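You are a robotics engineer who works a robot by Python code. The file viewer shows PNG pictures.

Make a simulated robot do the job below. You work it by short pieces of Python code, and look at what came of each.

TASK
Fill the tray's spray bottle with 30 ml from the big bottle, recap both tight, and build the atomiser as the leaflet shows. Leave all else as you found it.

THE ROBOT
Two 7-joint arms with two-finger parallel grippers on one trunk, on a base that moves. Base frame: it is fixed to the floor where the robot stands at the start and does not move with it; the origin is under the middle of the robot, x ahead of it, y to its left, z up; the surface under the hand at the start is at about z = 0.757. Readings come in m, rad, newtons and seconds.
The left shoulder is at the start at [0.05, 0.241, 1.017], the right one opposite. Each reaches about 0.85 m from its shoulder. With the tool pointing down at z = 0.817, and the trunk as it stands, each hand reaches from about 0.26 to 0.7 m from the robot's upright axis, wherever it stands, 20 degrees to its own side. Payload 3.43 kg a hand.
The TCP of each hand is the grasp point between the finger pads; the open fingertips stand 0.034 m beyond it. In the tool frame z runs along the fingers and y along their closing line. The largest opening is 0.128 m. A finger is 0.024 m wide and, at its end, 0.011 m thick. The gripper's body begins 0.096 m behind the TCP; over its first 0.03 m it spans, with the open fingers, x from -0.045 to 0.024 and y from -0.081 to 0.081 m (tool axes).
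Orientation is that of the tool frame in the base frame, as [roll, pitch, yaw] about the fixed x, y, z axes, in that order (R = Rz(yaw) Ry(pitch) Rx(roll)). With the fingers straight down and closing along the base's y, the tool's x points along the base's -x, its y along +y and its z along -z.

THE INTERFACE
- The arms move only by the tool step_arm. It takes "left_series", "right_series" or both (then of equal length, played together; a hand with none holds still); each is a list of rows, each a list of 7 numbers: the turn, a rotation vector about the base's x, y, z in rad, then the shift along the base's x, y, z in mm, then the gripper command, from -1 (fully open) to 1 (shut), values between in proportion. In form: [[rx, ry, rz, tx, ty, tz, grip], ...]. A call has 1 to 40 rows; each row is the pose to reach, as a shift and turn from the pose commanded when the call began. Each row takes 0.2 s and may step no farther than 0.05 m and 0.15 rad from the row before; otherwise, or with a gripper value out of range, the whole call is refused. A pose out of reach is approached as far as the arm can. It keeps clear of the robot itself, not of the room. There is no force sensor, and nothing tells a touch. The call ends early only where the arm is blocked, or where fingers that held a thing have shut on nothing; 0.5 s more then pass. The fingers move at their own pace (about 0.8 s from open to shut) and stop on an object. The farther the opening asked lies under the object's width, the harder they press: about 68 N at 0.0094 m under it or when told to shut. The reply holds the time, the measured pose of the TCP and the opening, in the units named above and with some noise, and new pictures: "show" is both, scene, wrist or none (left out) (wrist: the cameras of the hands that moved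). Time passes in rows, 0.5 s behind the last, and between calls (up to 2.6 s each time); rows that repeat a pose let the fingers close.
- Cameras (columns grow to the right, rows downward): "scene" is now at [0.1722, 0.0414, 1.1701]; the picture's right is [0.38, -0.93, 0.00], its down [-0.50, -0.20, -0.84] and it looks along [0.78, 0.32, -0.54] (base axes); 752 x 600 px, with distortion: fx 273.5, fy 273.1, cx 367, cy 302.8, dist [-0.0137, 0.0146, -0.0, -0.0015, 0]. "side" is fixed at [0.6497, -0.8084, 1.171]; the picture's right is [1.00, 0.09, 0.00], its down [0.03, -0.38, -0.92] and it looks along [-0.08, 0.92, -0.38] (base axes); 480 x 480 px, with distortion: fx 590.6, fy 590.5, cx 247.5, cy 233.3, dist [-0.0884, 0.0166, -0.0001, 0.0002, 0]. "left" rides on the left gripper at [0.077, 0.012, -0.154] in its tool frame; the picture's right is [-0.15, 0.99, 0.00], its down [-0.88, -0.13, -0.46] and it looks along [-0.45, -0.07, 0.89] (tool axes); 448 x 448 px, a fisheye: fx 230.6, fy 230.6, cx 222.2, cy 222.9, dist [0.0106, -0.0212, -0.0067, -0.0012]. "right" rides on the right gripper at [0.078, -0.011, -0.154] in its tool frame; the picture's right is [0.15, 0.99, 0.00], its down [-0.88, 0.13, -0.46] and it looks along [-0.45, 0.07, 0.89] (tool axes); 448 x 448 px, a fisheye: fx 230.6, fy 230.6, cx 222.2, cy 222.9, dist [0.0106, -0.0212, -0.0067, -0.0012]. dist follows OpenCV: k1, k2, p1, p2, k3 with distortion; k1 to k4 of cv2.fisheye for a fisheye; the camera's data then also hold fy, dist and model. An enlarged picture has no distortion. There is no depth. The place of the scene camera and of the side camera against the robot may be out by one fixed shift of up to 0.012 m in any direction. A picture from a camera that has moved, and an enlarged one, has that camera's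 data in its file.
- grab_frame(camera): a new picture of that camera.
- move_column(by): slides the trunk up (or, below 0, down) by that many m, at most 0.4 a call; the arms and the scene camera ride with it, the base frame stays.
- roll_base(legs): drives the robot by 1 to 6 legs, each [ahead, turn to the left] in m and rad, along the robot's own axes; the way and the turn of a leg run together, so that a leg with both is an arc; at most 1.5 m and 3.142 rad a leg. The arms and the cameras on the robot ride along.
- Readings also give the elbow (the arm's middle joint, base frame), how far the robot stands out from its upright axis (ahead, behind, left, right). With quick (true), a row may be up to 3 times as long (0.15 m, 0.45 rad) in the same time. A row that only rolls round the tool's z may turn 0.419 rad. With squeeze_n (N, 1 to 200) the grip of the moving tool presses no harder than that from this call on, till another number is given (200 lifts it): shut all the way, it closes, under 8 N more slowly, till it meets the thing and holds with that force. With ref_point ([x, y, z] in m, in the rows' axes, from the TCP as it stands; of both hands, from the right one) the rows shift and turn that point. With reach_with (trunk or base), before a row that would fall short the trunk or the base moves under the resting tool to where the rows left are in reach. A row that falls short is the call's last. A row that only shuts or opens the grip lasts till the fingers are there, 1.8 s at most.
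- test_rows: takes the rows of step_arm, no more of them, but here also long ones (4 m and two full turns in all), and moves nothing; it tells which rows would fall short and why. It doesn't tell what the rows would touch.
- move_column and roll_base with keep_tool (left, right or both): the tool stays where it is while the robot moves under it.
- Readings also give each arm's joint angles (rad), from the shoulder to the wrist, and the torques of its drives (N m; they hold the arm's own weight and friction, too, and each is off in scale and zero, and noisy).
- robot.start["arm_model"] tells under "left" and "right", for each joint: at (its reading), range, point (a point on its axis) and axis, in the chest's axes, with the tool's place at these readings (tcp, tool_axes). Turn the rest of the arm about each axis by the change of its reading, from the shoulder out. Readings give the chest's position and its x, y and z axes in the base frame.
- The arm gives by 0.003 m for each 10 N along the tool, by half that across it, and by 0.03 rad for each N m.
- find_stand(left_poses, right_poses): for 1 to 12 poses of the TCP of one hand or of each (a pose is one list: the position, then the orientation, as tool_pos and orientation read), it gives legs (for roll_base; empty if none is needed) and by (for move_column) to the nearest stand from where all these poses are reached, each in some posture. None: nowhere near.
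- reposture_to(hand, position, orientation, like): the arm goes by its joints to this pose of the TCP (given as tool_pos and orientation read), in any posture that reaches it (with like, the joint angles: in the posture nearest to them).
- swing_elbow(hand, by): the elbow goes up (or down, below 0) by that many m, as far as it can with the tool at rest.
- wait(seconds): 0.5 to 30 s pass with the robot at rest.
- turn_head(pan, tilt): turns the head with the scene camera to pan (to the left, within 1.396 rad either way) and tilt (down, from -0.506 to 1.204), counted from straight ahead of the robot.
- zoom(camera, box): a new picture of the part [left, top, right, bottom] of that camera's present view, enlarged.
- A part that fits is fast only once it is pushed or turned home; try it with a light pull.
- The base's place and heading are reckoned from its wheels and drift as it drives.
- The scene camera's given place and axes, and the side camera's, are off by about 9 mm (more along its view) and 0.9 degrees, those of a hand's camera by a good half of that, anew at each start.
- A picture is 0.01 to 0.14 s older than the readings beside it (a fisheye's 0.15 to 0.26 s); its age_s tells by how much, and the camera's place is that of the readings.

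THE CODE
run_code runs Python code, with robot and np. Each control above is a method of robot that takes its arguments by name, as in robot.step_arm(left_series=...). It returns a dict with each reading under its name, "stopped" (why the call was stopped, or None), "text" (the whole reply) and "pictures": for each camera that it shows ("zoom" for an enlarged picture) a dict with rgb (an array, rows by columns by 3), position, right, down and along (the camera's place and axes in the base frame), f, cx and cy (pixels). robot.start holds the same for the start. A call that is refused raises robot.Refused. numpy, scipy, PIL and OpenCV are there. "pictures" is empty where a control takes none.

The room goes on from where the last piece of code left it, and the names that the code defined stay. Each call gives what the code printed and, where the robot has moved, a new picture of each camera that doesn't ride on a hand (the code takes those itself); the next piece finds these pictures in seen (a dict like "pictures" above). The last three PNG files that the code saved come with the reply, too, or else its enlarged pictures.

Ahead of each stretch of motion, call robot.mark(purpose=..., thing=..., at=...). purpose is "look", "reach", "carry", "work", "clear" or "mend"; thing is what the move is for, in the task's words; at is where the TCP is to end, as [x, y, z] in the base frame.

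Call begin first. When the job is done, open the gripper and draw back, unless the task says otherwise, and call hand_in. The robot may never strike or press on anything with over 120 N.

Request:
begin()

```text
The code runs in /workdir/runs/start0.
time: 0.0
left_tool_pos: [0.3981, 0.4135, 0.9979]
left_orientation: [-3.14, 0.001, -3.141]
left_finger_gap: 0.128
left_joint angles: [-0.248, 2.157, 0.489, 1.649, 2.154, -1.689, 0.333]
left_joint torques: [7.84, 9.23, 5.54, -2.57, -0.08, -0.02, -0.02]
left_elbow: [0.1125, 0.4955, 1.1853]
right_tool_pos: [0.4374, -0.0431, 0.9972]
right_orientation: [-3.142, 0.001, 3.142]
right_finger_gap: 0.128
right_joint angles: [1.976, 0.278, -1.428, 1.435, -1.204, 1.862, -1.901]
right_joint torques: [13.57, 0.25, 5.68, -1.28, -0.04, 0.07, 0.11]
right_elbow: [0.3285, -0.3083, 1.1377]
trunk travel left (down, up): [-0.188, 0.213]
robot x, y, heading: [0.0019, 0.0018, -0.003]
stands out: [0.483, 0.28, 0.565, 0.371]
chest position: [0.0008, -0.0012, 1.0172]
chest axes: [[1.0, 0.0, 0.0], [0.0, 1.0, 0.0], [0.0, 0.0, 1.0]]
head pan, tilt: [0.386, 0.567]
at 0 s; pictures: scene, side
```

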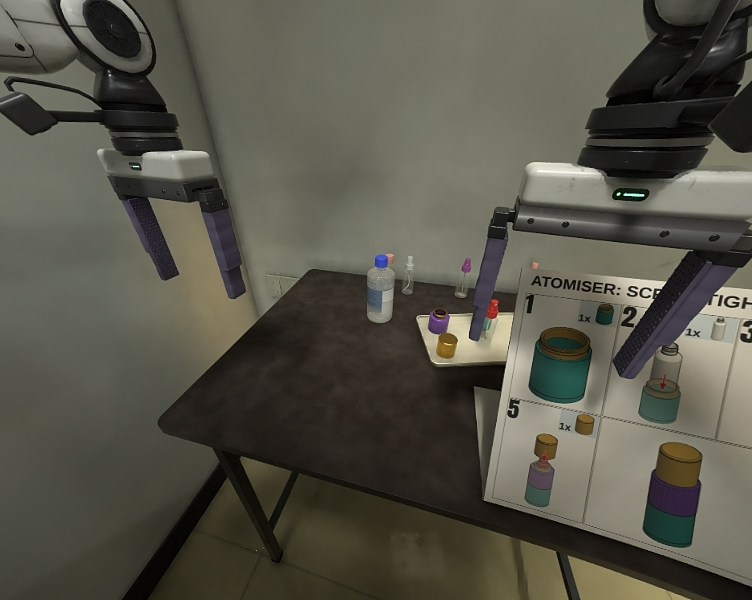

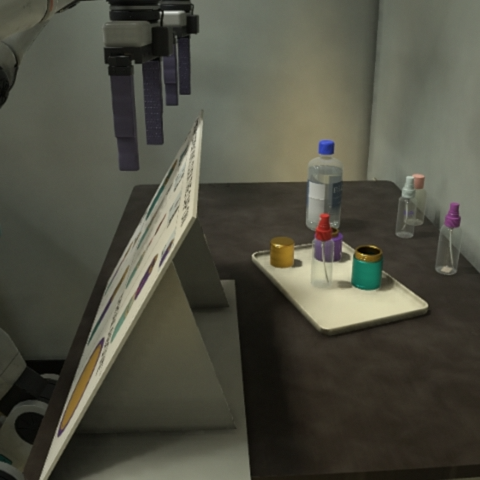

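```python
from PIL import Image
import cv2, json
print(robot.start.keys())
print(robot.start['text'])
print(robot.start['arm_model'])
def save(p,name):
    Image.fromarray(np.asarray(p['rgb']).astype(np.uint8)).save(name)
def Z(cam,box,name):
    r=robot.zoom(camera=cam,box=box); p=r['pictures']['zoom']; save(p,name); return p
z1=Z('scene',[452,240,752,600],'a.png')
z2=Z('scene',[340,230,540,390],'b.png')
z3=Z('side',[240,120,480,360],'c.png')
for k,v in z1.items():
    if k!='rgb': print(k,v)
print(z1['rgb'].shape)
for k,v in robot.start['pictures']['scene'].items():
    if k!='rgb': print(k,v)
```

```text
dict_keys(['stopped', 'text', 'time', 'left_tool_pos', 'left_orientation', 'left_finger_gap', 'left_joint angles', 'left_joint torques', 'left_elbow', 'right_tool_pos', 'right_orientation', 'right_finger_gap', 'right_joint angles', 'right_joint torques', 'right_elbow', 'trunk travel left (down, up)', 'robot x, y, heading', 'stands out', 'chest position', 'chest axes', 'head pan, tilt', 'pictures', 'arm_model'])
time: 0.0
left_tool_pos: [0.3981, 0.4135, 0.9979]
left_orientation: [-3.14, 0.001, -3.141]
left_finger_gap: 0.128
left_joint angles: [-0.248, 2.157, 0.489, 1.649, 2.154, -1.689, 0.333]
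left_joint torques: [7.84, 9.23, 5.54, -2.57, -0.08, -0.02, -0.02]
left_elbow: [0.1125, 0.4955, 1.1853]
right_tool_pos: [0.4374, -0.0431, 0.9972]
right_orientation: [-3.142, 0.001, 3.142]
right_finger_gap: 0.128
right_joint angles: [1.976, 0.278, -1.428, 1.435, -1.204, 1.862, -1.901]
right_joint torques: [13.57, 0.25, 5.68, -1.28, -0.04, 0.07, 0.11]
right_elbow: [0.3285, -0.3083, 1.1377]
trunk travel left (down, up): [-0.188, 0.213]
robot x, y, heading: [0.0019, 0.0018, -0.003]
stands out: [0.483, 0.28, 0.565, 0.371]
chest position: [0.0008, -0.0012, 1.0172]
chest axes: [[1.0, 0.0, 0.0], [0.0, 1.0, 0.0], [0.0, 0.0, 1.0]]
head pan, tilt: [0.386, 0.567]
{'left': {'at': [-0.24801, 2.15688, 0.48817, 1.64951, 2.15426, -1.69018, 0.33336], 'range': [[-1.15192, 2.96706], [-0.40143, 2.56563], [-2.56563, 2.56563], [0.03491, 2.51327], [-2.86234, 2.86234], [-2.00713, 2.00713], [-3.00197, 3.00197]], 'point': [[0.05, 0.1768, 0.0], [0.05, 0.2412, 0.0], [0.0626, 0.3186, 0.0499], [0.1111, 0.4942, 0.1694], [0.2054, 0.4793, 0.1918], [0.3969, 0.4132, 0.2162], [0.3969, 0.4132, 0.1612]], 'axis': [[0.0, -1.0, 0.0], [0.9694, 0.0, -0.2455], [-0.1358, -0.8331, -0.5362], [0.274, 0.4885, -0.8284], [-0.9385, 0.3241, -0.1193], [-0.3264, -0.9452, -0.0002], [-0.0002, -0.0002, 1.0]], 'slides': [False, False, False, False, False, False, False], 'tcp': [0.3969, 0.4132, -0.0198], 'tool_axes': [[-1.0, -0.0009, -0.0002], [-0.0009, 1.0, 0.0002], [0.0002, 0.0002, -1.0]]}, 'right': {'at': [1.97589, 0.27768, -1.42698, 1.43396, -1.20428, 1.86314, -1.90154], 'range': [[-1.15192, 2.96706], [-0.40143, 2.56563], [-2.56563, 2.56563], [0.03491, 2.51327], [-2.86234, 2.86234], [-2.00713, 2.00713], [-3.00197, 3.00197]], 'point': [[0.05, -0.1767, 0.0], [0.05, -0.2411, 0.0], [0.1322, -0.2667, 0.0352], [0.3279, -0.3071, 0.1223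], [0.3748, -0.2282, 0.1568], [0.4383, -0.0435, 0.2156], [0.4383, -0.0435, 0.1606]], 'axis': [[0.0, -1.0, 0.0], [0.3941, 0.0, -0.9191], [0.8839, -0.2742, 0.379], [-0.4261, -0.1379, 0.8941], [0.3117, 0.9054, 0.2882], [-0.9456, 0.3254, 0.0003], [-0.0002, 0.0001, -1.0]], 'slides': [False, False, False, False, False, False, False], 'tcp': [0.4383, -0.0435, -0.0204], 'tool_axes': [[-1.0, 0.0008, 0.0002], [0.0008, 1.0, 0.0001], [-0.0002, 0.0001, -1.0]]}}
position [0.1722 0.0414 1.1701]
right [ 0.3759 -0.9266  0.    ]
down [-0.4975 -0.2018 -0.8436]
along [ 0.7818  0.3171 -0.5369]
f 456.1
cx 117.6
cy 105.2
age_s 0.033
(599, 752, 3)
position [0.1722 0.0414 1.1701]
right [ 0.3759 -0.9266  0.    ]
down [-0.4975 -0.2018 -0.8436]
along [ 0.7818  0.3171 -0.5369]
f 273.5
cx 367.0
cy 302.8
fy 273.1
dist [-0.0137  0.0146 -0.     -0.0015  0.    ]
model radial
age_s 0.033
at 0 s; pictures: a.png, b.png, c.png
```

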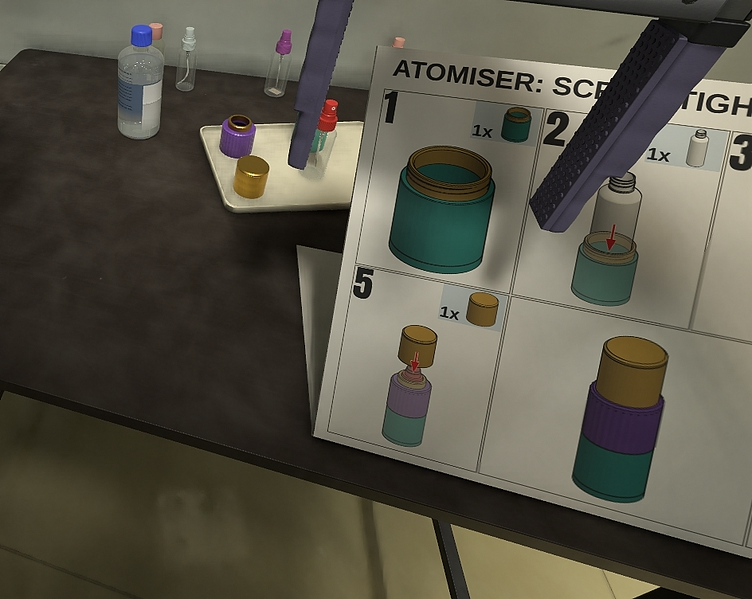

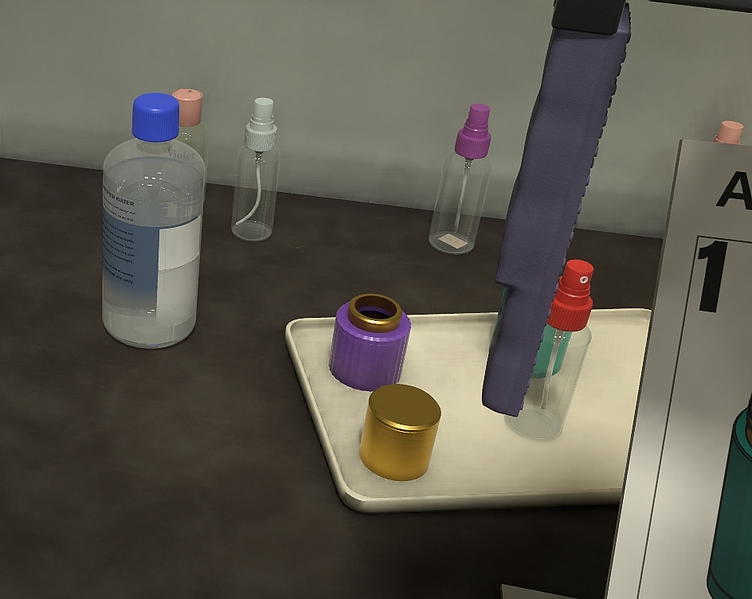

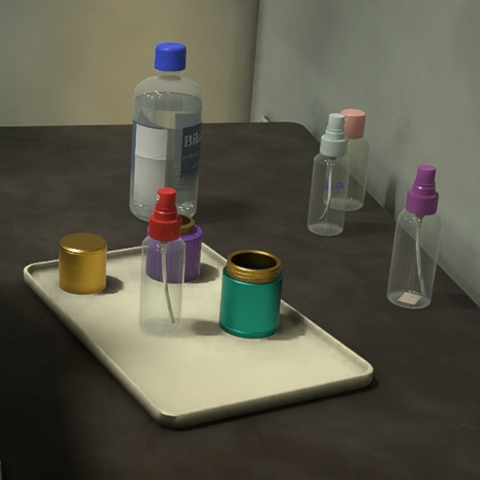

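```python
def G(cam,name=None):
    r=robot.grab_frame(camera=cam); p=r['pictures'][cam]
    if name: save(p,name)
    return p
pl=G('left','a.png'); pr=G('right','b.png')
z3=Z('side',[0,100,300,480],'c.png')
for k,v in pr.items():
    if k!='rgb': print(k,v)
```

```text
position [ 0.3592 -0.0548  1.1508]
right [-1.455e-01  9.893e-01  1.000e-04]
down [0.8807 0.1294 0.4556]
along [ 0.4507  0.0663 -0.8902]
f 230.6
cx 222.2
cy 222.9
fy 230.6
dist [ 0.0106 -0.0212 -0.0067 -0.0012]
model fisheye
age_s 0.177
at 0 s; pictures: a.png, b.png, c.png
```

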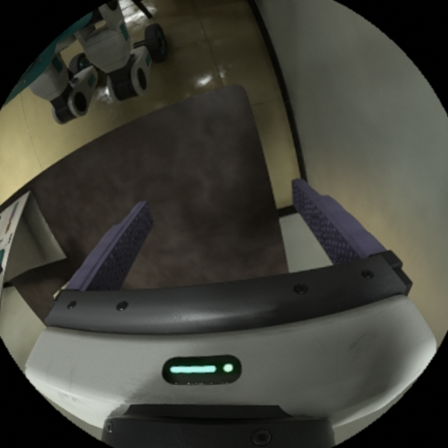

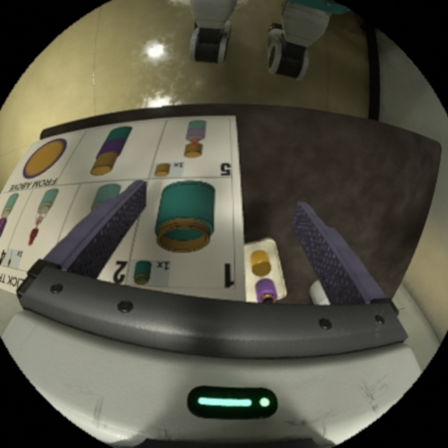

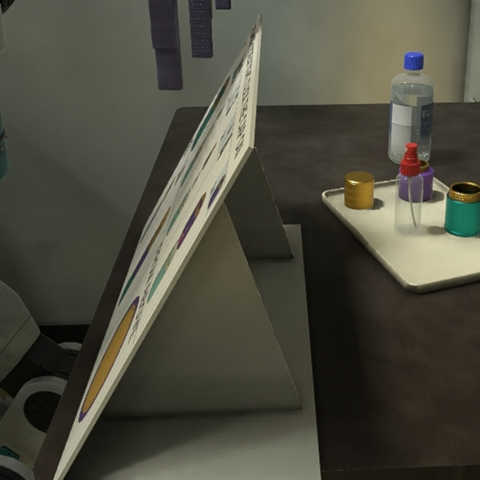

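```python
P0=robot.start['pictures']
zs0=Z('scene',[340,230,540,390],'b.png')
robot.mark(purpose='look',thing='leaflet',at=[0.4374,-0.0431,0.9972])
r=robot.turn_head(pan=-0.55,tilt=0.65)
print(r['text'])
z=Z('right',[0,100,250,320],'a.png')
Image.fromarray(np.asarray(z['rgb']).astype(np.uint8)).rotate(180).resize((896,896)).save('a.png')
z=Z('scene',[200,150,650,520],'c.png')
```

```text
time: 1.6
left_tool_pos: [0.3981, 0.4135, 0.9979]
left_orientation: [-3.14, 0.001, -3.141]
left_finger_gap: 0.128
left_joint angles: [-0.248, 2.157, 0.489, 1.649, 2.154, -1.689, 0.333]
left_joint torques: [8.05, 9.11, 5.44, -2.7, -0.11, -0.06, -0.03]
left_elbow: [0.1125, 0.4955, 1.1853]
right_tool_pos: [0.4374, -0.0431, 0.9972]
right_orientation: [-3.142, 0.001, 3.142]
right_finger_gap: 0.128
right_joint angles: [1.976, 0.278, -1.428, 1.435, -1.204, 1.864, -1.901]
right_joint torques: [14.0, 0.82, 5.47, -1.23, -0.05, 0.07, 0.15]
right_elbow: [0.3285, -0.3083, 1.1377]
trunk travel left (down, up): [-0.188, 0.213]
robot x, y, heading: [0.0019, 0.0018, -0.003]
stands out: [0.483, 0.28, 0.565, 0.371]
chest position: [0.0008, -0.0012, 1.0172]
chest axes: [[1.0, 0.0, 0.0], [0.0, 1.0, 0.0], [0.0, 0.0, 1.0]]
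head pan, tilt: [-0.55, 0.648]
at 2 s; pictures: scene, side, b.png, a.png, c.png
```

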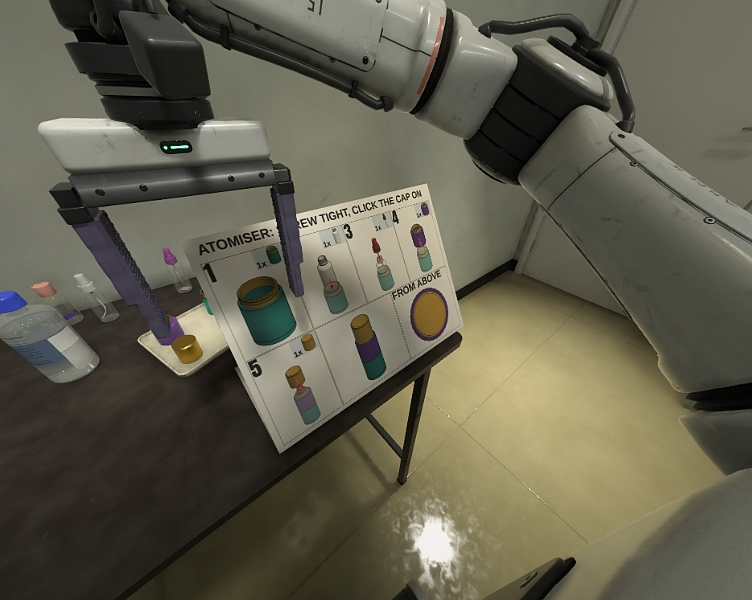

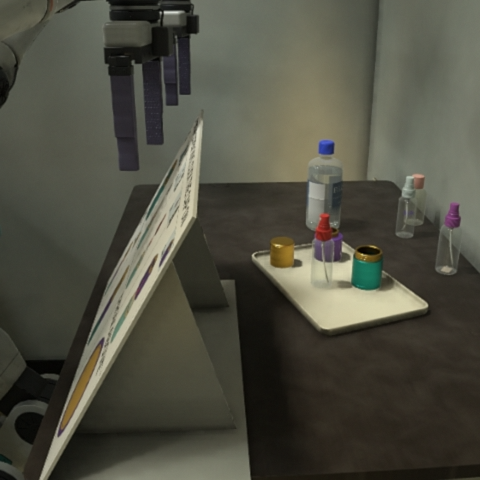

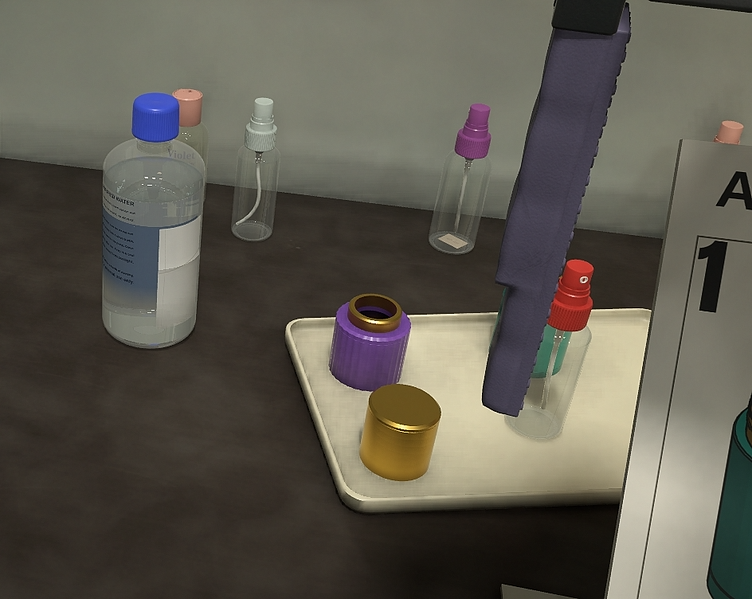

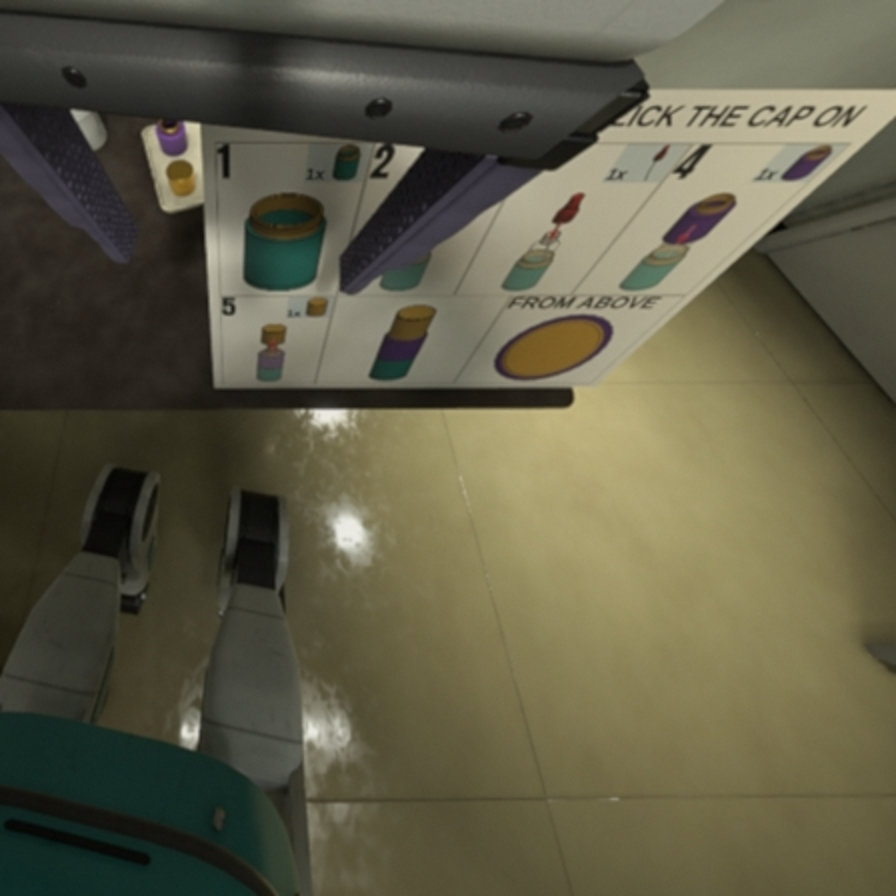

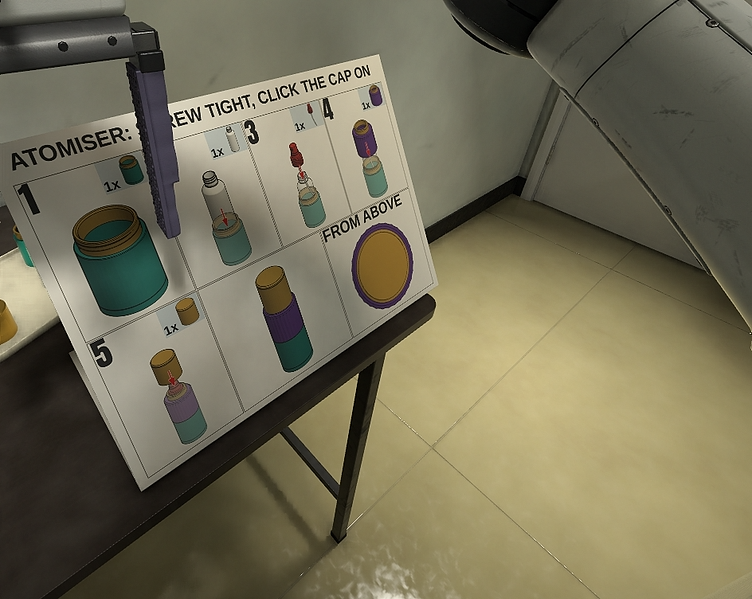

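```python
P1=dict(seen)
z=Z('scene',[310,190,445,320],'a.png')
zs1=Z('scene',[0,240,230,424],'b.png')
zd1=Z('side',[290,200,390,300],'c.png')
for k,v in zs1.items():
    if k!='rgb': print(k,v)
```

```text
position [ 0.161  -0.0557  1.1614]
right [-0.522  -0.8529  0.    ]
down [-0.5145  0.3149 -0.7975]
along [ 0.6802 -0.4163 -0.6033]
f 887.9
cx 1179.1
cy 204.2
age_s 0.048
at 2 s; pictures: a.png, b.png, c.png
```

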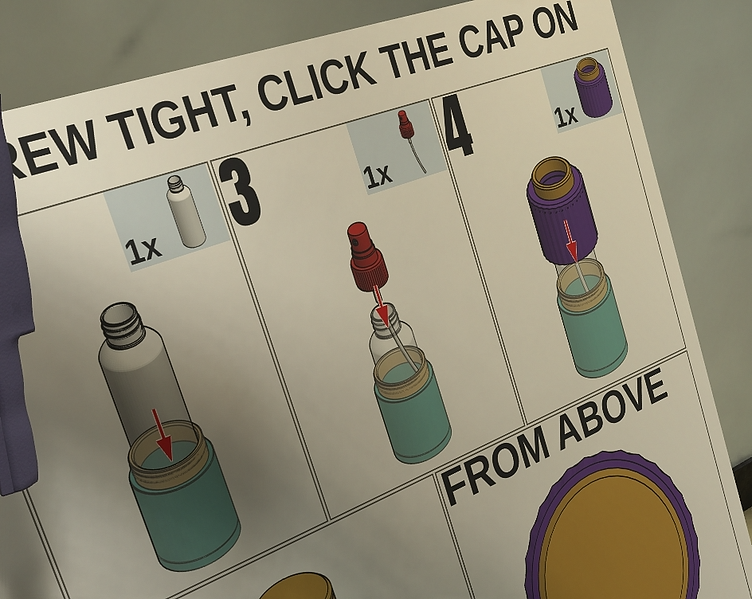

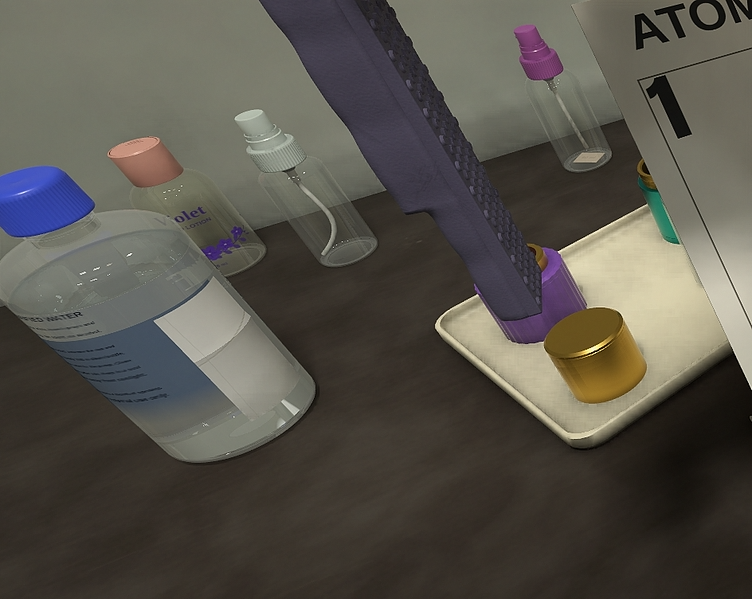

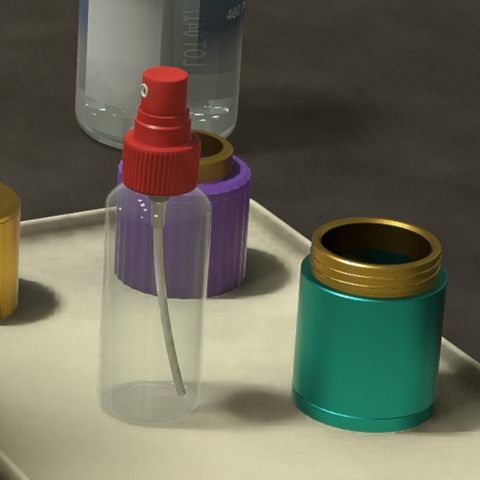

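```python
from scipy.spatial.transform import Rotation as Rot
np.set_printoptions(precision=4,suppress=True,linewidth=160)
def camR(p): return np.array([p['right'],p['down'],p['along']],float).T
def ray(p,uv):
    u,v=uv; fx=p['f']; fy=p.get('fy',fx)
    K=np.array([[fx,0,p['cx']],[0,fy,p['cy']],[0,0,1.]])
    if 'dist' in p and p.get('model')=='fisheye':
        xy=cv2.fisheye.undistortPoints(np.array([[[u,v]]],float),K,np.array(p['dist'],float))[0,0]
    elif 'dist' in p:
        xy=cv2.undistortPoints(np.array([[[u,v]]],float),K,np.array(p['dist'],float))[0,0]
    else: xy=[(u-p['cx'])/fx,(v-p['cy'])/fy]
    d=camR(p)@np.array([xy[0],xy[1],1.]); return np.array(p['position'],float),d/np.linalg.norm(d)
def proj(p,X):
    X=np.atleast_2d(np.array(X,float)); c=(X-np.array(p['position']))@camR(p)
    fx=p['f']; fy=p.get('fy',fx)
    K=np.array([[fx,0,p['cx']],[0,fy,p['cy']],[0,0,1.]])
    if 'dist' in p and p.get('model')=='fisheye':
        o=cv2.fisheye.projectPoints(c[None],np.zeros(3),np.zeros(3),K,np.array(p['dist'],float))[0][0]
    elif 'dist' in p:
        o=cv2.projectPoints(c,np.zeros(3),np.zeros(3),K,np.array(p['dist'],float))[0][:,0]
    else: o=np.c_[c[:,0]/c[:,2]*fx+p['cx'],c[:,1]/c[:,2]*fy+p['cy']]
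    return o if len(o)>1 else o[0]
def onz(p,uv,z):
    o,d=ray(p,uv); return o+d*(z-o[2])/d[2]
def tri(*obs):
    A=np.zeros((3,3));b=np.zeros(3);rs=[ray(p,uv) for p,uv in obs]
    for o,d in rs:
        M=np.eye(3)-np.outer(d,d);A+=M;b+=M@o
    X=np.linalg.solve(A,b)
    return X,[round(float(np.linalg.norm(np.cross(X-o,d))),4) for o,d in rs]
print('pump top',tri((zs0,(579,267)),(zd1,(165,73))))
zd2=Z('side',[240,120,480,360],'c.png')
print('blue top',tri((zs0,(156,101)),(zd2,(171,46))))
print('gold top',tri((zs0,(405,405)),(zd2,(83,242))))
print('purple top',tri((zs0,(376,307)),(zd1,(187,145))))
print('magenta top',tri((zs0,(480,107)),(zd2,(428,168))))
print('white top',tri((zs0,(264,101)),(zd2,(336,116))))
print('pink top',tri((zs0,(187,93)),(zd2,(353,112))))
print('tray corner',tri((zs0,(348,497)),(zd2,(25,268))))
print('teal base', onz(zd1,(364,402),0.761))
s0=P0['scene']; d0=P0['side']
for n,uv in dict(tabFL=(155,423),tabBL=(310,268),tabF=(600,545),leafFL=(484,500),leafBL=(474,387)).items(): print(n,onz(s0,uv,0.757))
print('leaf top L',tri((s0,(522,262)),(d0,(202,111))))
print('leaf top R',tri((P1['scene'],(428,183)),(d0,(196,216))))
for n,uv in dict(trayFR=(325,331),trayBR=(428,308),trayFL=(251,256),leafBL=(235,281),tabR=(400,472)).items(): print(n,onz(d0,uv,0.765 if 'tray' in n else 0.757))
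zd3=Z('side',[275,135,375,235],'a.png')
z=Z('scene',[0,280,110,390],'b.png')
```

```text
pump top (array([ 0.691 , -0.0221,  0.8795]), [0.0027, 0.0027])
blue top (array([0.701 , 0.2214, 0.9288]), [0.0052, 0.0052])
gold top (array([0.6313, 0.0486, 0.8075]), [0.0037, 0.0037])
purple top (array([0.7054, 0.078 , 0.8175]), [0.0038, 0.0038])
magenta top (array([0.8896, 0.0449, 0.8801]), [0.0037, 0.0037])
white top (array([0.8458, 0.1891, 0.8773]), [0.0051, 0.0051])
pink top (array([0.8739, 0.2555, 0.862 ]), [0.0054, 0.0054])
tray corner (array([0.5838, 0.0665, 0.7747]), [0.004, 0.004])
teal base [ 0.7586 -0.0032  0.761 ]
tabFL [0.2961 0.4714 0.757 ]
tabBL [0.91   0.5569 0.757 ]
tabF [ 0.3864 -0.1668  0.757 ]
leafFL [ 0.382  -0.0406  0.757 ]
leafBL [ 0.5737 -0.0153  0.757 ]
leaf top L (array([ 0.5219, -0.0199,  1.028 ]), [0.0078, 0.0078])
leaf top R (array([ 0.5817, -0.4497,  1.0303]), [0.0037, 0.0037])
trayFR [ 0.6919 -0.1489  0.765 ]
trayBR [ 0.837  -0.0777  0.765 ]
trayFL [0.5778 0.0741 0.765 ]
leafBL [ 0.5594 -0.0025  0.757 ]
tabR [ 0.7556 -0.3813  0.757 ]
at 2 s; pictures: c.png, a.png, b.png
```

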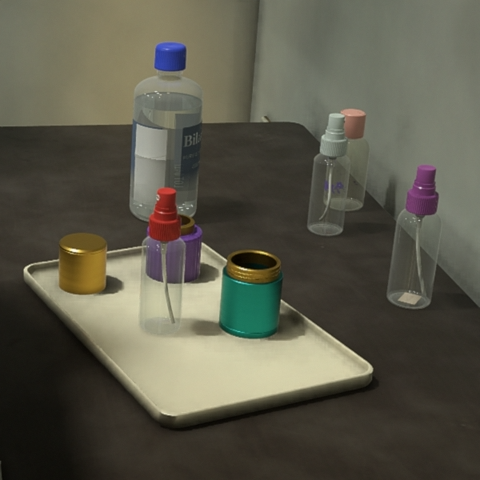

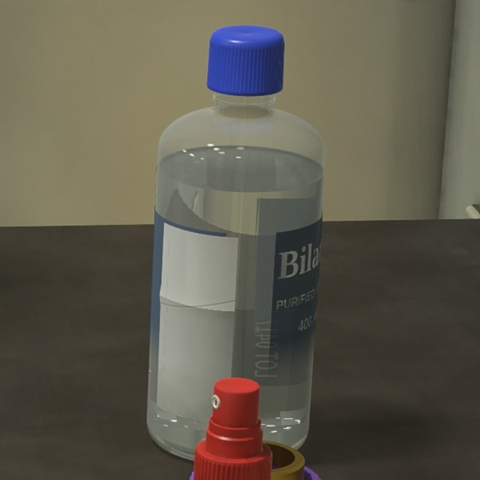

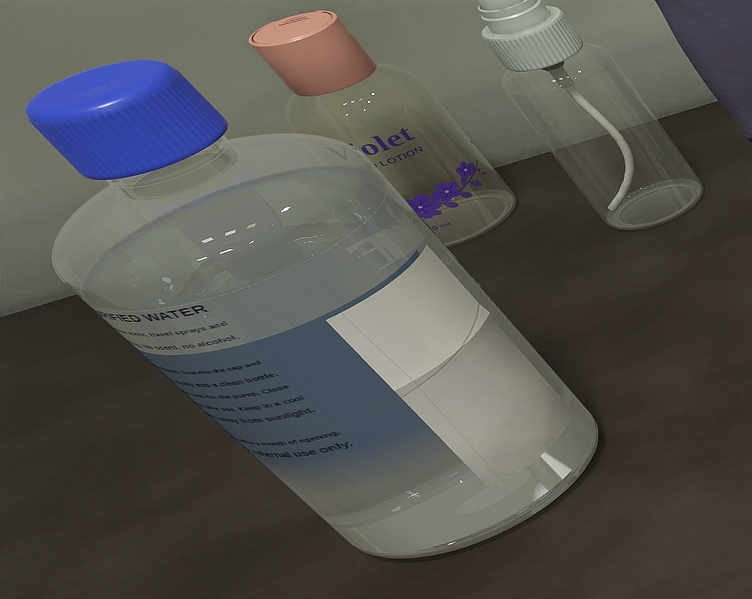

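```python
im=Image.fromarray(np.asarray(s0['rgb']).astype(np.uint8)).crop((80,380,380,600)).resize((1200,880),Image.BICUBIC)
im=Image.fromarray(np.clip(np.asarray(im).astype(float)*2.2,0,255).astype(np.uint8)); im.save('a.png')
for uv in [(143,598),(185,537),(224,481)]: print('floor',onz(s0,uv,0))
zl=Z('left',[20,0,330,260],'b.png')
zr=Z('right',[150,0,400,150],'c.png')
for uv in [(250,0),(272,65),(290,130),(297,175)]: print('floorL',onz(pl,uv,0))
for uv in [(366,50),(370,110)]: print('floorR',onz(pr,uv,0))
for uv in [(245,87),(278,210),(288,270),(100,138),(30,180)]: print('tabL',onz(pl,uv,0.757))
for uv in [(440,146),(300,108),(42,133)]: print('tabR',onz(pr,uv,0.757))
```

```text
floor [0.1364 0.7323 0.    ]
floor [0.2743 0.7461 0.    ]
floor [0.4525 0.7612 0.    ]
floorL [-0.3048  0.6534  0.    ]
floorL [0.0969 0.6962 0.    ]
floorL [0.4364 0.7474 0.    ]
floorL [0.678  0.7706 0.    ]
floorR [-0.2294  0.6577  0.    ]
floorR [0.1327 0.7344 0.    ]
tabL [0.2794 0.4668 0.757 ]
tabL [0.5079 0.5031 0.757 ]
tabL [0.6588 0.5229 0.757 ]
tabL [0.3139 0.1972 0.757 ]
tabL [ 0.3449 -0.0303  0.757 ]
tabR [0.2709 0.4729 0.757 ]
tabR [0.323  0.0732 0.757 ]
tabR [ 0.4051 -0.4274  0.757 ]
at 2 s; pictures: a.png, b.png, c.png
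```

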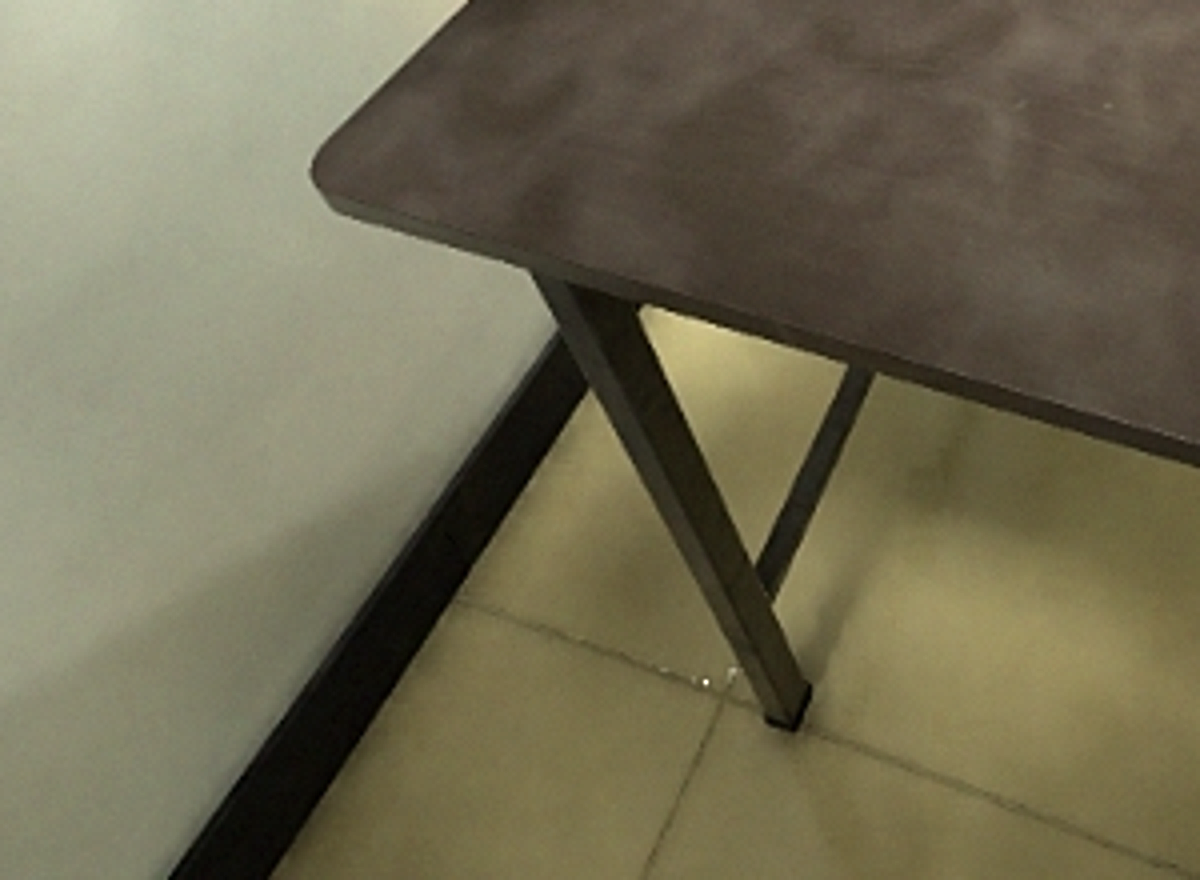

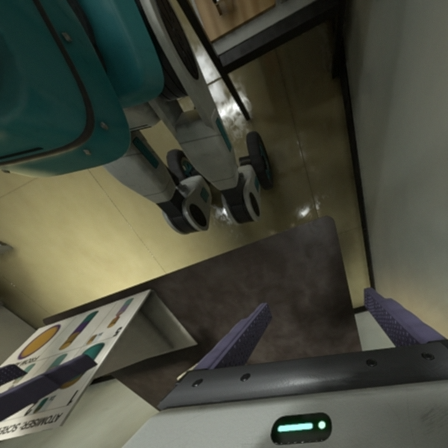

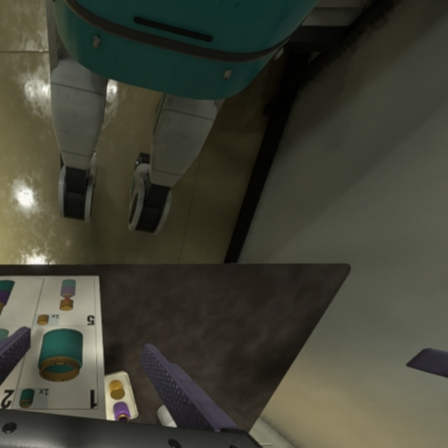

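```python
def onplane(p,uv,P,n):
    o,d=ray(p,uv); return o+d*((np.array(P)-o)@n)/(d@n)
def rz(p,uv,axy):
    "radial offset and height of a pixel in the vertical plane through axis axy facing the camera"
    o=np.array(p['position']); n=np.array([axy[0]-o[0],axy[1]-o[1],0]); n/=np.linalg.norm(n)
    X=onplane(p,uv,[axy[0],axy[1],0],n); r=np.array([n[1],-n[0],0])
    return round(float((X-np.array([axy[0],axy[1],0]))@r*1000),1),round(float(X[2]*1000),1)
def up(p,name,k=2,gain=1.0,grid=0,crop=None):
    a=np.asarray(p['rgb']).astype(float)*gain
    a=np.clip(a,0,255).astype(np.uint8)
    x0=y0=0
    if crop: x0,y0,x1,y1=crop; a=a[y0:y1,x0:x1]
    a=cv2.resize(a,None,fx=k,fy=k,interpolation=cv2.INTER_CUBIC)
    Image.fromarray(a).save(name)
def ZA(cam,box,n=4):
    ps=[robot.zoom(camera=cam,box=[int(round(b)) for b in box])['pictures']['zoom'] for i in range(n)]
    p=dict(ps[-1]); p['rgb']=np.mean([np.asarray(q['rgb']).astype(float) for q in ps],0); return p
a1=ZA('side',[283,211,363,291]); up(a1,'a.png')
a2=ZA('side',[320,220,400,300]); up(a2,'b.png')
a3=ZA('side',[255,210,335,290]); up(a3,'c.png')
print(a1['f'],a1['cx'],a1['cy'])
```

```text
3522.0 -211.7 133.6
at 2 s; pictures: a.png, b.png, c.png
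```

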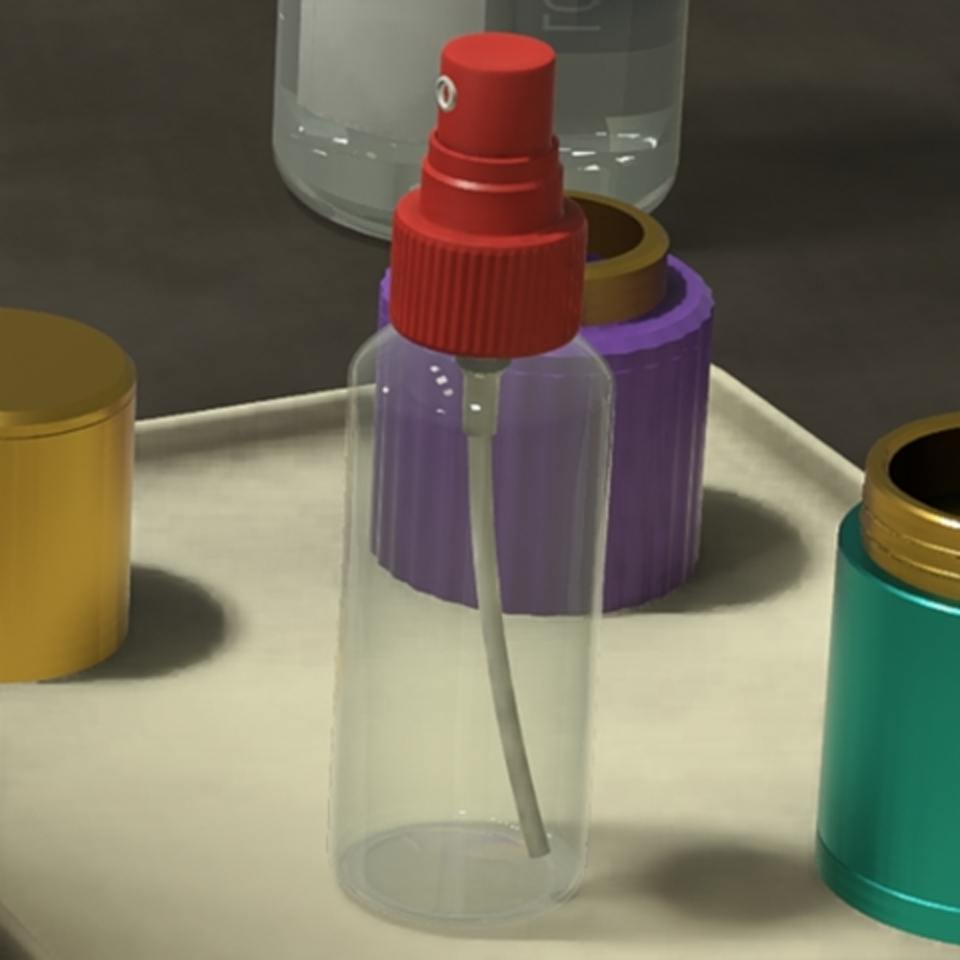

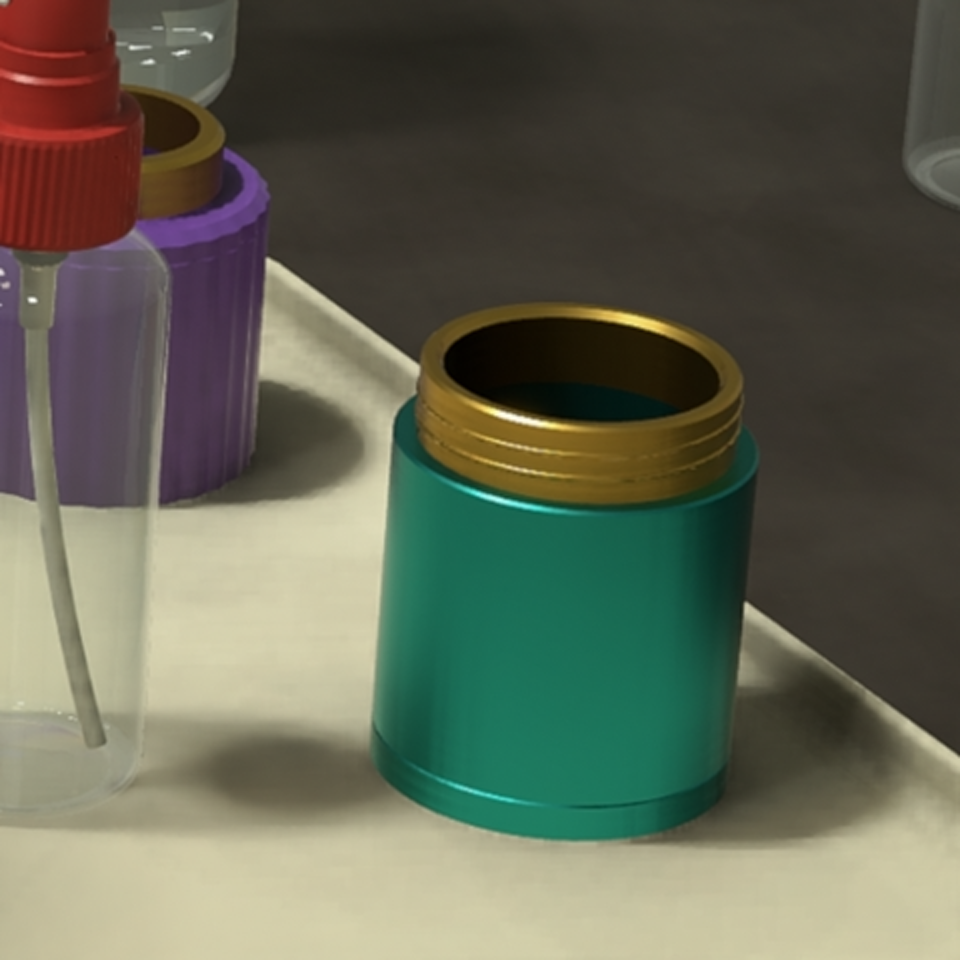

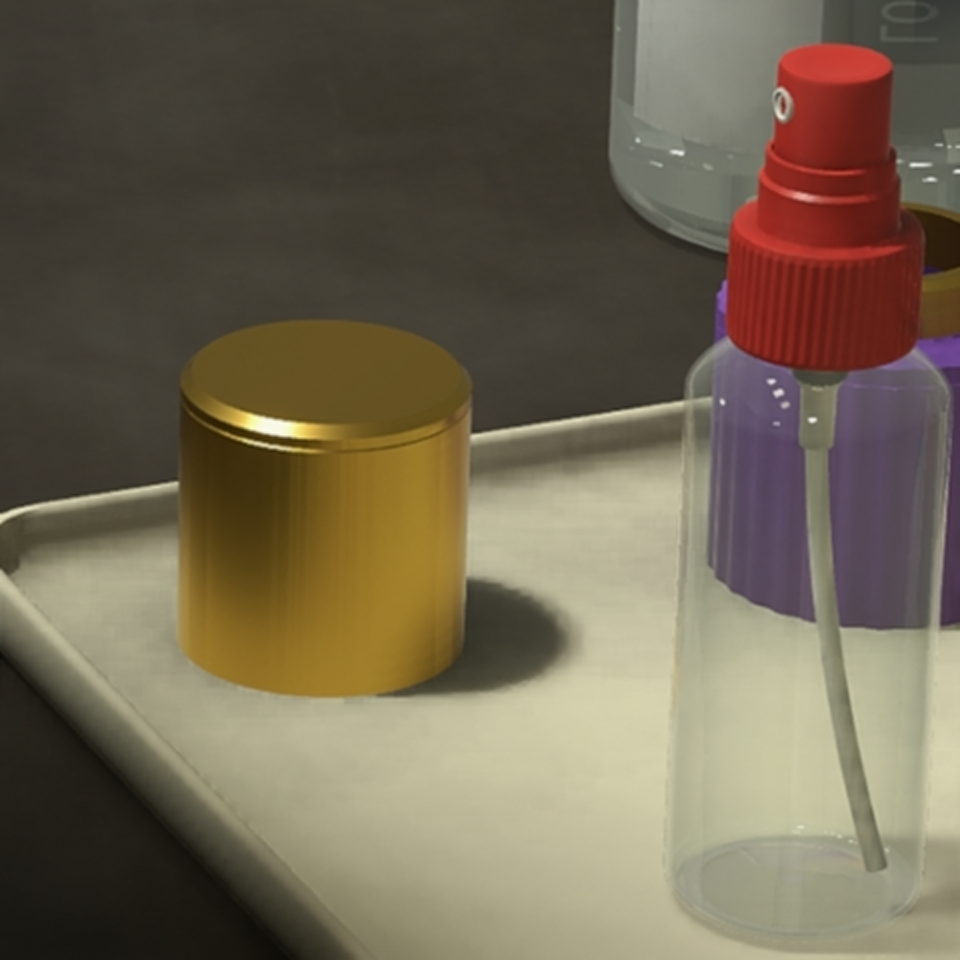

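```python
from scipy.optimize import least_squares
TH=np.linspace(0,2*np.pi,361)
def circ(c,r,R=None):
    P=np.c_[r*np.cos(TH),r*np.sin(TH),0*TH]
    if R is not None: P=P@R.T
    return P+np.array(c)
def k2(pts,k=2): return (np.array(pts,float)+0.5)/k-0.5
def cres(p,c,r,pts,R=None):
    q=proj(p,circ(c,r,R)); cen=q.mean(0); out=[]
    for u in np.atleast_2d(pts):
        i=np.argmin(((q[:-1]-u)**2).sum(1)); t=q[(i+1)%360]-q[i-1 if i>0 else 359]; n=np.array([t[1],-t[0]]); n/=np.linalg.norm(n)
        out.append((u-q[i])@n)
    return np.array(out)
def fitstack(p,y,x0,rings):
    names=list(rings)
    def f(v): return np.concatenate([cres(p,[v[0],y,v[2+2*i]],v[1+2*i],k2(rings[n][2])) for i,n in enumerate(names)])
    v0=[x0]+[a for n in names for a in rings[n][:2]]
    s=least_squares(f,v0,x_scale=1e-3,diff_step=1e-5)
    print('x',round(s.x[0],4),'rms',round(np.sqrt(np.mean(s.fun**2)),2),{n:(round(2000*s.x[1+2*i],1),round(1000*s.x[2+2*i],1)) for i,n in enumerate(names)})
fitstack(a1,-0.022,0.69,dict(top=(.007,.877,[(441,53),(498,32),(556,54),(498,76)]),ctop=(.0116,.854,[(393,220),(587,225),(490,259)]),cbot=(.0116,.842,[(391,315),(582,320),(486,359)]),sh=(.016,.834,[(349,378),(615,383)]),bot=(.016,.766,[(328,858),(590,865),(460,925)])))
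fitstack(a2,-0.003,0.758,dict(inner=(.017,.819,[(444,362),(583,312),(720,376),(582,423)]),outer=(.02,.819,[(420,365),(583,303),(744,380)]),sh=(.023,.808,[(393,435),(759,448),(575,516)]),bot=(.023,.761,[(371,748),(728,762),(550,840)])))
fitstack(a3,0.049,0.63,dict(top=(.019,.803,[(181,385),(472,385),(326,441)]),tt=(.017,.804,[(326,320),(326,426),(195,374),(458,374)]),bot=(.019,.764,[(179,628),(464,632),(322,696)])))
fitstack(a1,0.078,0.705,dict(inner=(.013,.815,[(644,231),(600,259),(590,201)]),outer=(.016,.815,[(669,240),(600,279),(590,193)]),sh=(.022,.805,[(380,295),(714,300),(620,357)]),bot=(.022,.764,[(371,540),(700,550),(540,616),(620,607)])))
print('big',[rz(zd3,uv,(0.701,0.221)) for uv in [(247,32),(209,42),(285,44),(207,85),(283,88),(215,100),(273,102),(158,150),(326,155),(159,172),(324,178),(147,420),(309,428)]])

# arm model
AM=robot.start['arm_model']
def fk(h,q,full=False):
    m=AM[h]; R=np.eye(3); t=np.zeros(3); pts=[];axs=[]
    for i in range(7):
        a=np.array(m['axis'][i]);a=a/np.linalg.norm(a);p=np.array(m['point'][i])
        pts.append(R@p+t);axs.append(R@a)
        th=q[i]-m['at'][i]; Kx=np.array([[0,-a[2],a[1]],[a[2],0,-a[0]],[-a[1],a[0],0]])
        Ri=np.eye(3)+np.sin(th)*Kx+(1-np.cos(th))*Kx@Kx
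        t=R@(p-Ri@p)+t; R=R@Ri
    P=R@np.array(m['tcp'])+t; RT=R@np.array(m['tool_axes']).T
    return (P,RT,np.array(pts),np.array(axs)) if full else (P,RT)
for h in ['left','right']:
    P,RT,pts,axs=fk(h,np.zeros(7),True); print(h,P,'\n',RT,'\n',np.c_[pts,axs])
print(onplane(zr,(180,95),[0,0,0.8],np.array([0,0,1.])),onplane(zr,(180,95),[0,0,0.9],np.array([0,0,1.])))
print('knee',tri((zr,(148,230)),(zl,(243,222))),tri((zr,(75,219)),(zl,(188,232))))
print('torso pts',tri((zr,(228,74)),(zl,(104,125))),tri((zr,(228,74)),(zl,(87,154))))
print('table leg',onz(s0,(278,561),0))
```

```text
x 0.6901 rms 0.63 {'top': (np.float64(13.8), np.float64(876.3)), 'ctop': (np.float64(23.0), np.float64(854.8)), 'cbot': (np.float64(23.0), np.float64(842.1)), 'sh': (np.float64(32.1), np.float64(833.8)), 'bot': (np.float64(32.4), np.float64(769.1))}
x 0.7582 rms 0.45 {'inner': (np.float64(33.7), np.float64(816.2)), 'outer': (np.float64(39.6), np.float64(816.2)), 'sh': (np.float64(45.0), np.float64(806.2)), 'bot': (np.float64(44.8), np.float64(761.9))}
x 0.6292 rms 0.4 {'top': (np.float64(38.4), np.float64(803.0)), 'tt': (np.float64(34.8), np.float64(804.5)), 'bot': (np.float64(38.2), np.float64(766.5))}
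x 0.7033 rms 0.7 {'inner': (np.float64(24.5), np.float64(814.1)), 'outer': (np.float64(31.8), np.float64(813.3)), 'sh': (np.float64(44.9), np.float64(804.4)), 'bot': (np.float64(44.8), np.float64(767.3))}
big [(-1.9, 924.9), (-15.7, 920.7), (12.2, 920.8), (-15.7, 904.4), (12.4, 904.2), (-12.4, 898.7), (9.0, 898.8), (-32.9, 878.7), (29.7, 879.2), (-32.1, 870.1), (29.5, 870.3), (-32.9, 769.4), (29.9, 769.4)]
left [ 0.0499  0.2412 -0.846 ] 
 [[-1.     -0.0002 -0.0001]
 [-0.0002  1.      0.0001]
 [ 0.0001  0.0001 -1.    ]] 
 [[ 0.05    0.1768  0.      0.     -1.      0.    ]
 [ 0.05    0.2412  0.      1.      0.     -0.    ]
 [ 0.05    0.2413 -0.0929  0.     -0.      1.    ]
 [ 0.0699  0.2412 -0.3099 -0.     -1.     -0.    ]
 [ 0.0499  0.2412 -0.4059  0.0001 -0.      1.    ]
 [ 0.05    0.2412 -0.61    0.0001 -1.     -0.    ]
 [ 0.0499  0.2412 -0.665   0.0001 -0.0001  1.    ]]
right [ 0.05   -0.2413 -0.846 ] 
 [[-1.      0.0001 -0.0001]
 [ 0.0001  1.      0.    ]
 [ 0.0001  0.     -1.    ]] 
 [[ 0.05   -0.1767  0.      0.     -1.      0.    ]
 [ 0.05   -0.2411  0.     -1.      0.      0.    ]
 [ 0.05   -0.2412 -0.093  -0.     -0.0001 -1.    ]
 [ 0.07   -0.2413 -0.3101 -0.0001 -1.      0.    ]
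 [ 0.0501 -0.2413 -0.4061 -0.0001 -0.     -1.    ]
 [ 0.05   -0.2413 -0.61   -0.     -1.      0.0001]
 [ 0.05   -0.2413 -0.665  -0.0001  0.     -1.    ]]
[0.1372 0.0334 0.8   ] [0.2005 0.0083 0.9   ]
knee (array([0.2007, 0.1307, 0.4319]), [0.0044, 0.0044]) (array([ 0.2015, -0.1232,  0.4169]), [0.0015, 0.0015])
torso pts (array([0.0975, 0.0942, 0.782 ]), [0.0022, 0.0022]) (array([0.1378, 0.0758, 0.8249]), [0.0062, 0.0062])
table leg [0.3396 0.4156 0.    ]
at 2 s; pictures: none, as the robot has not moved
```

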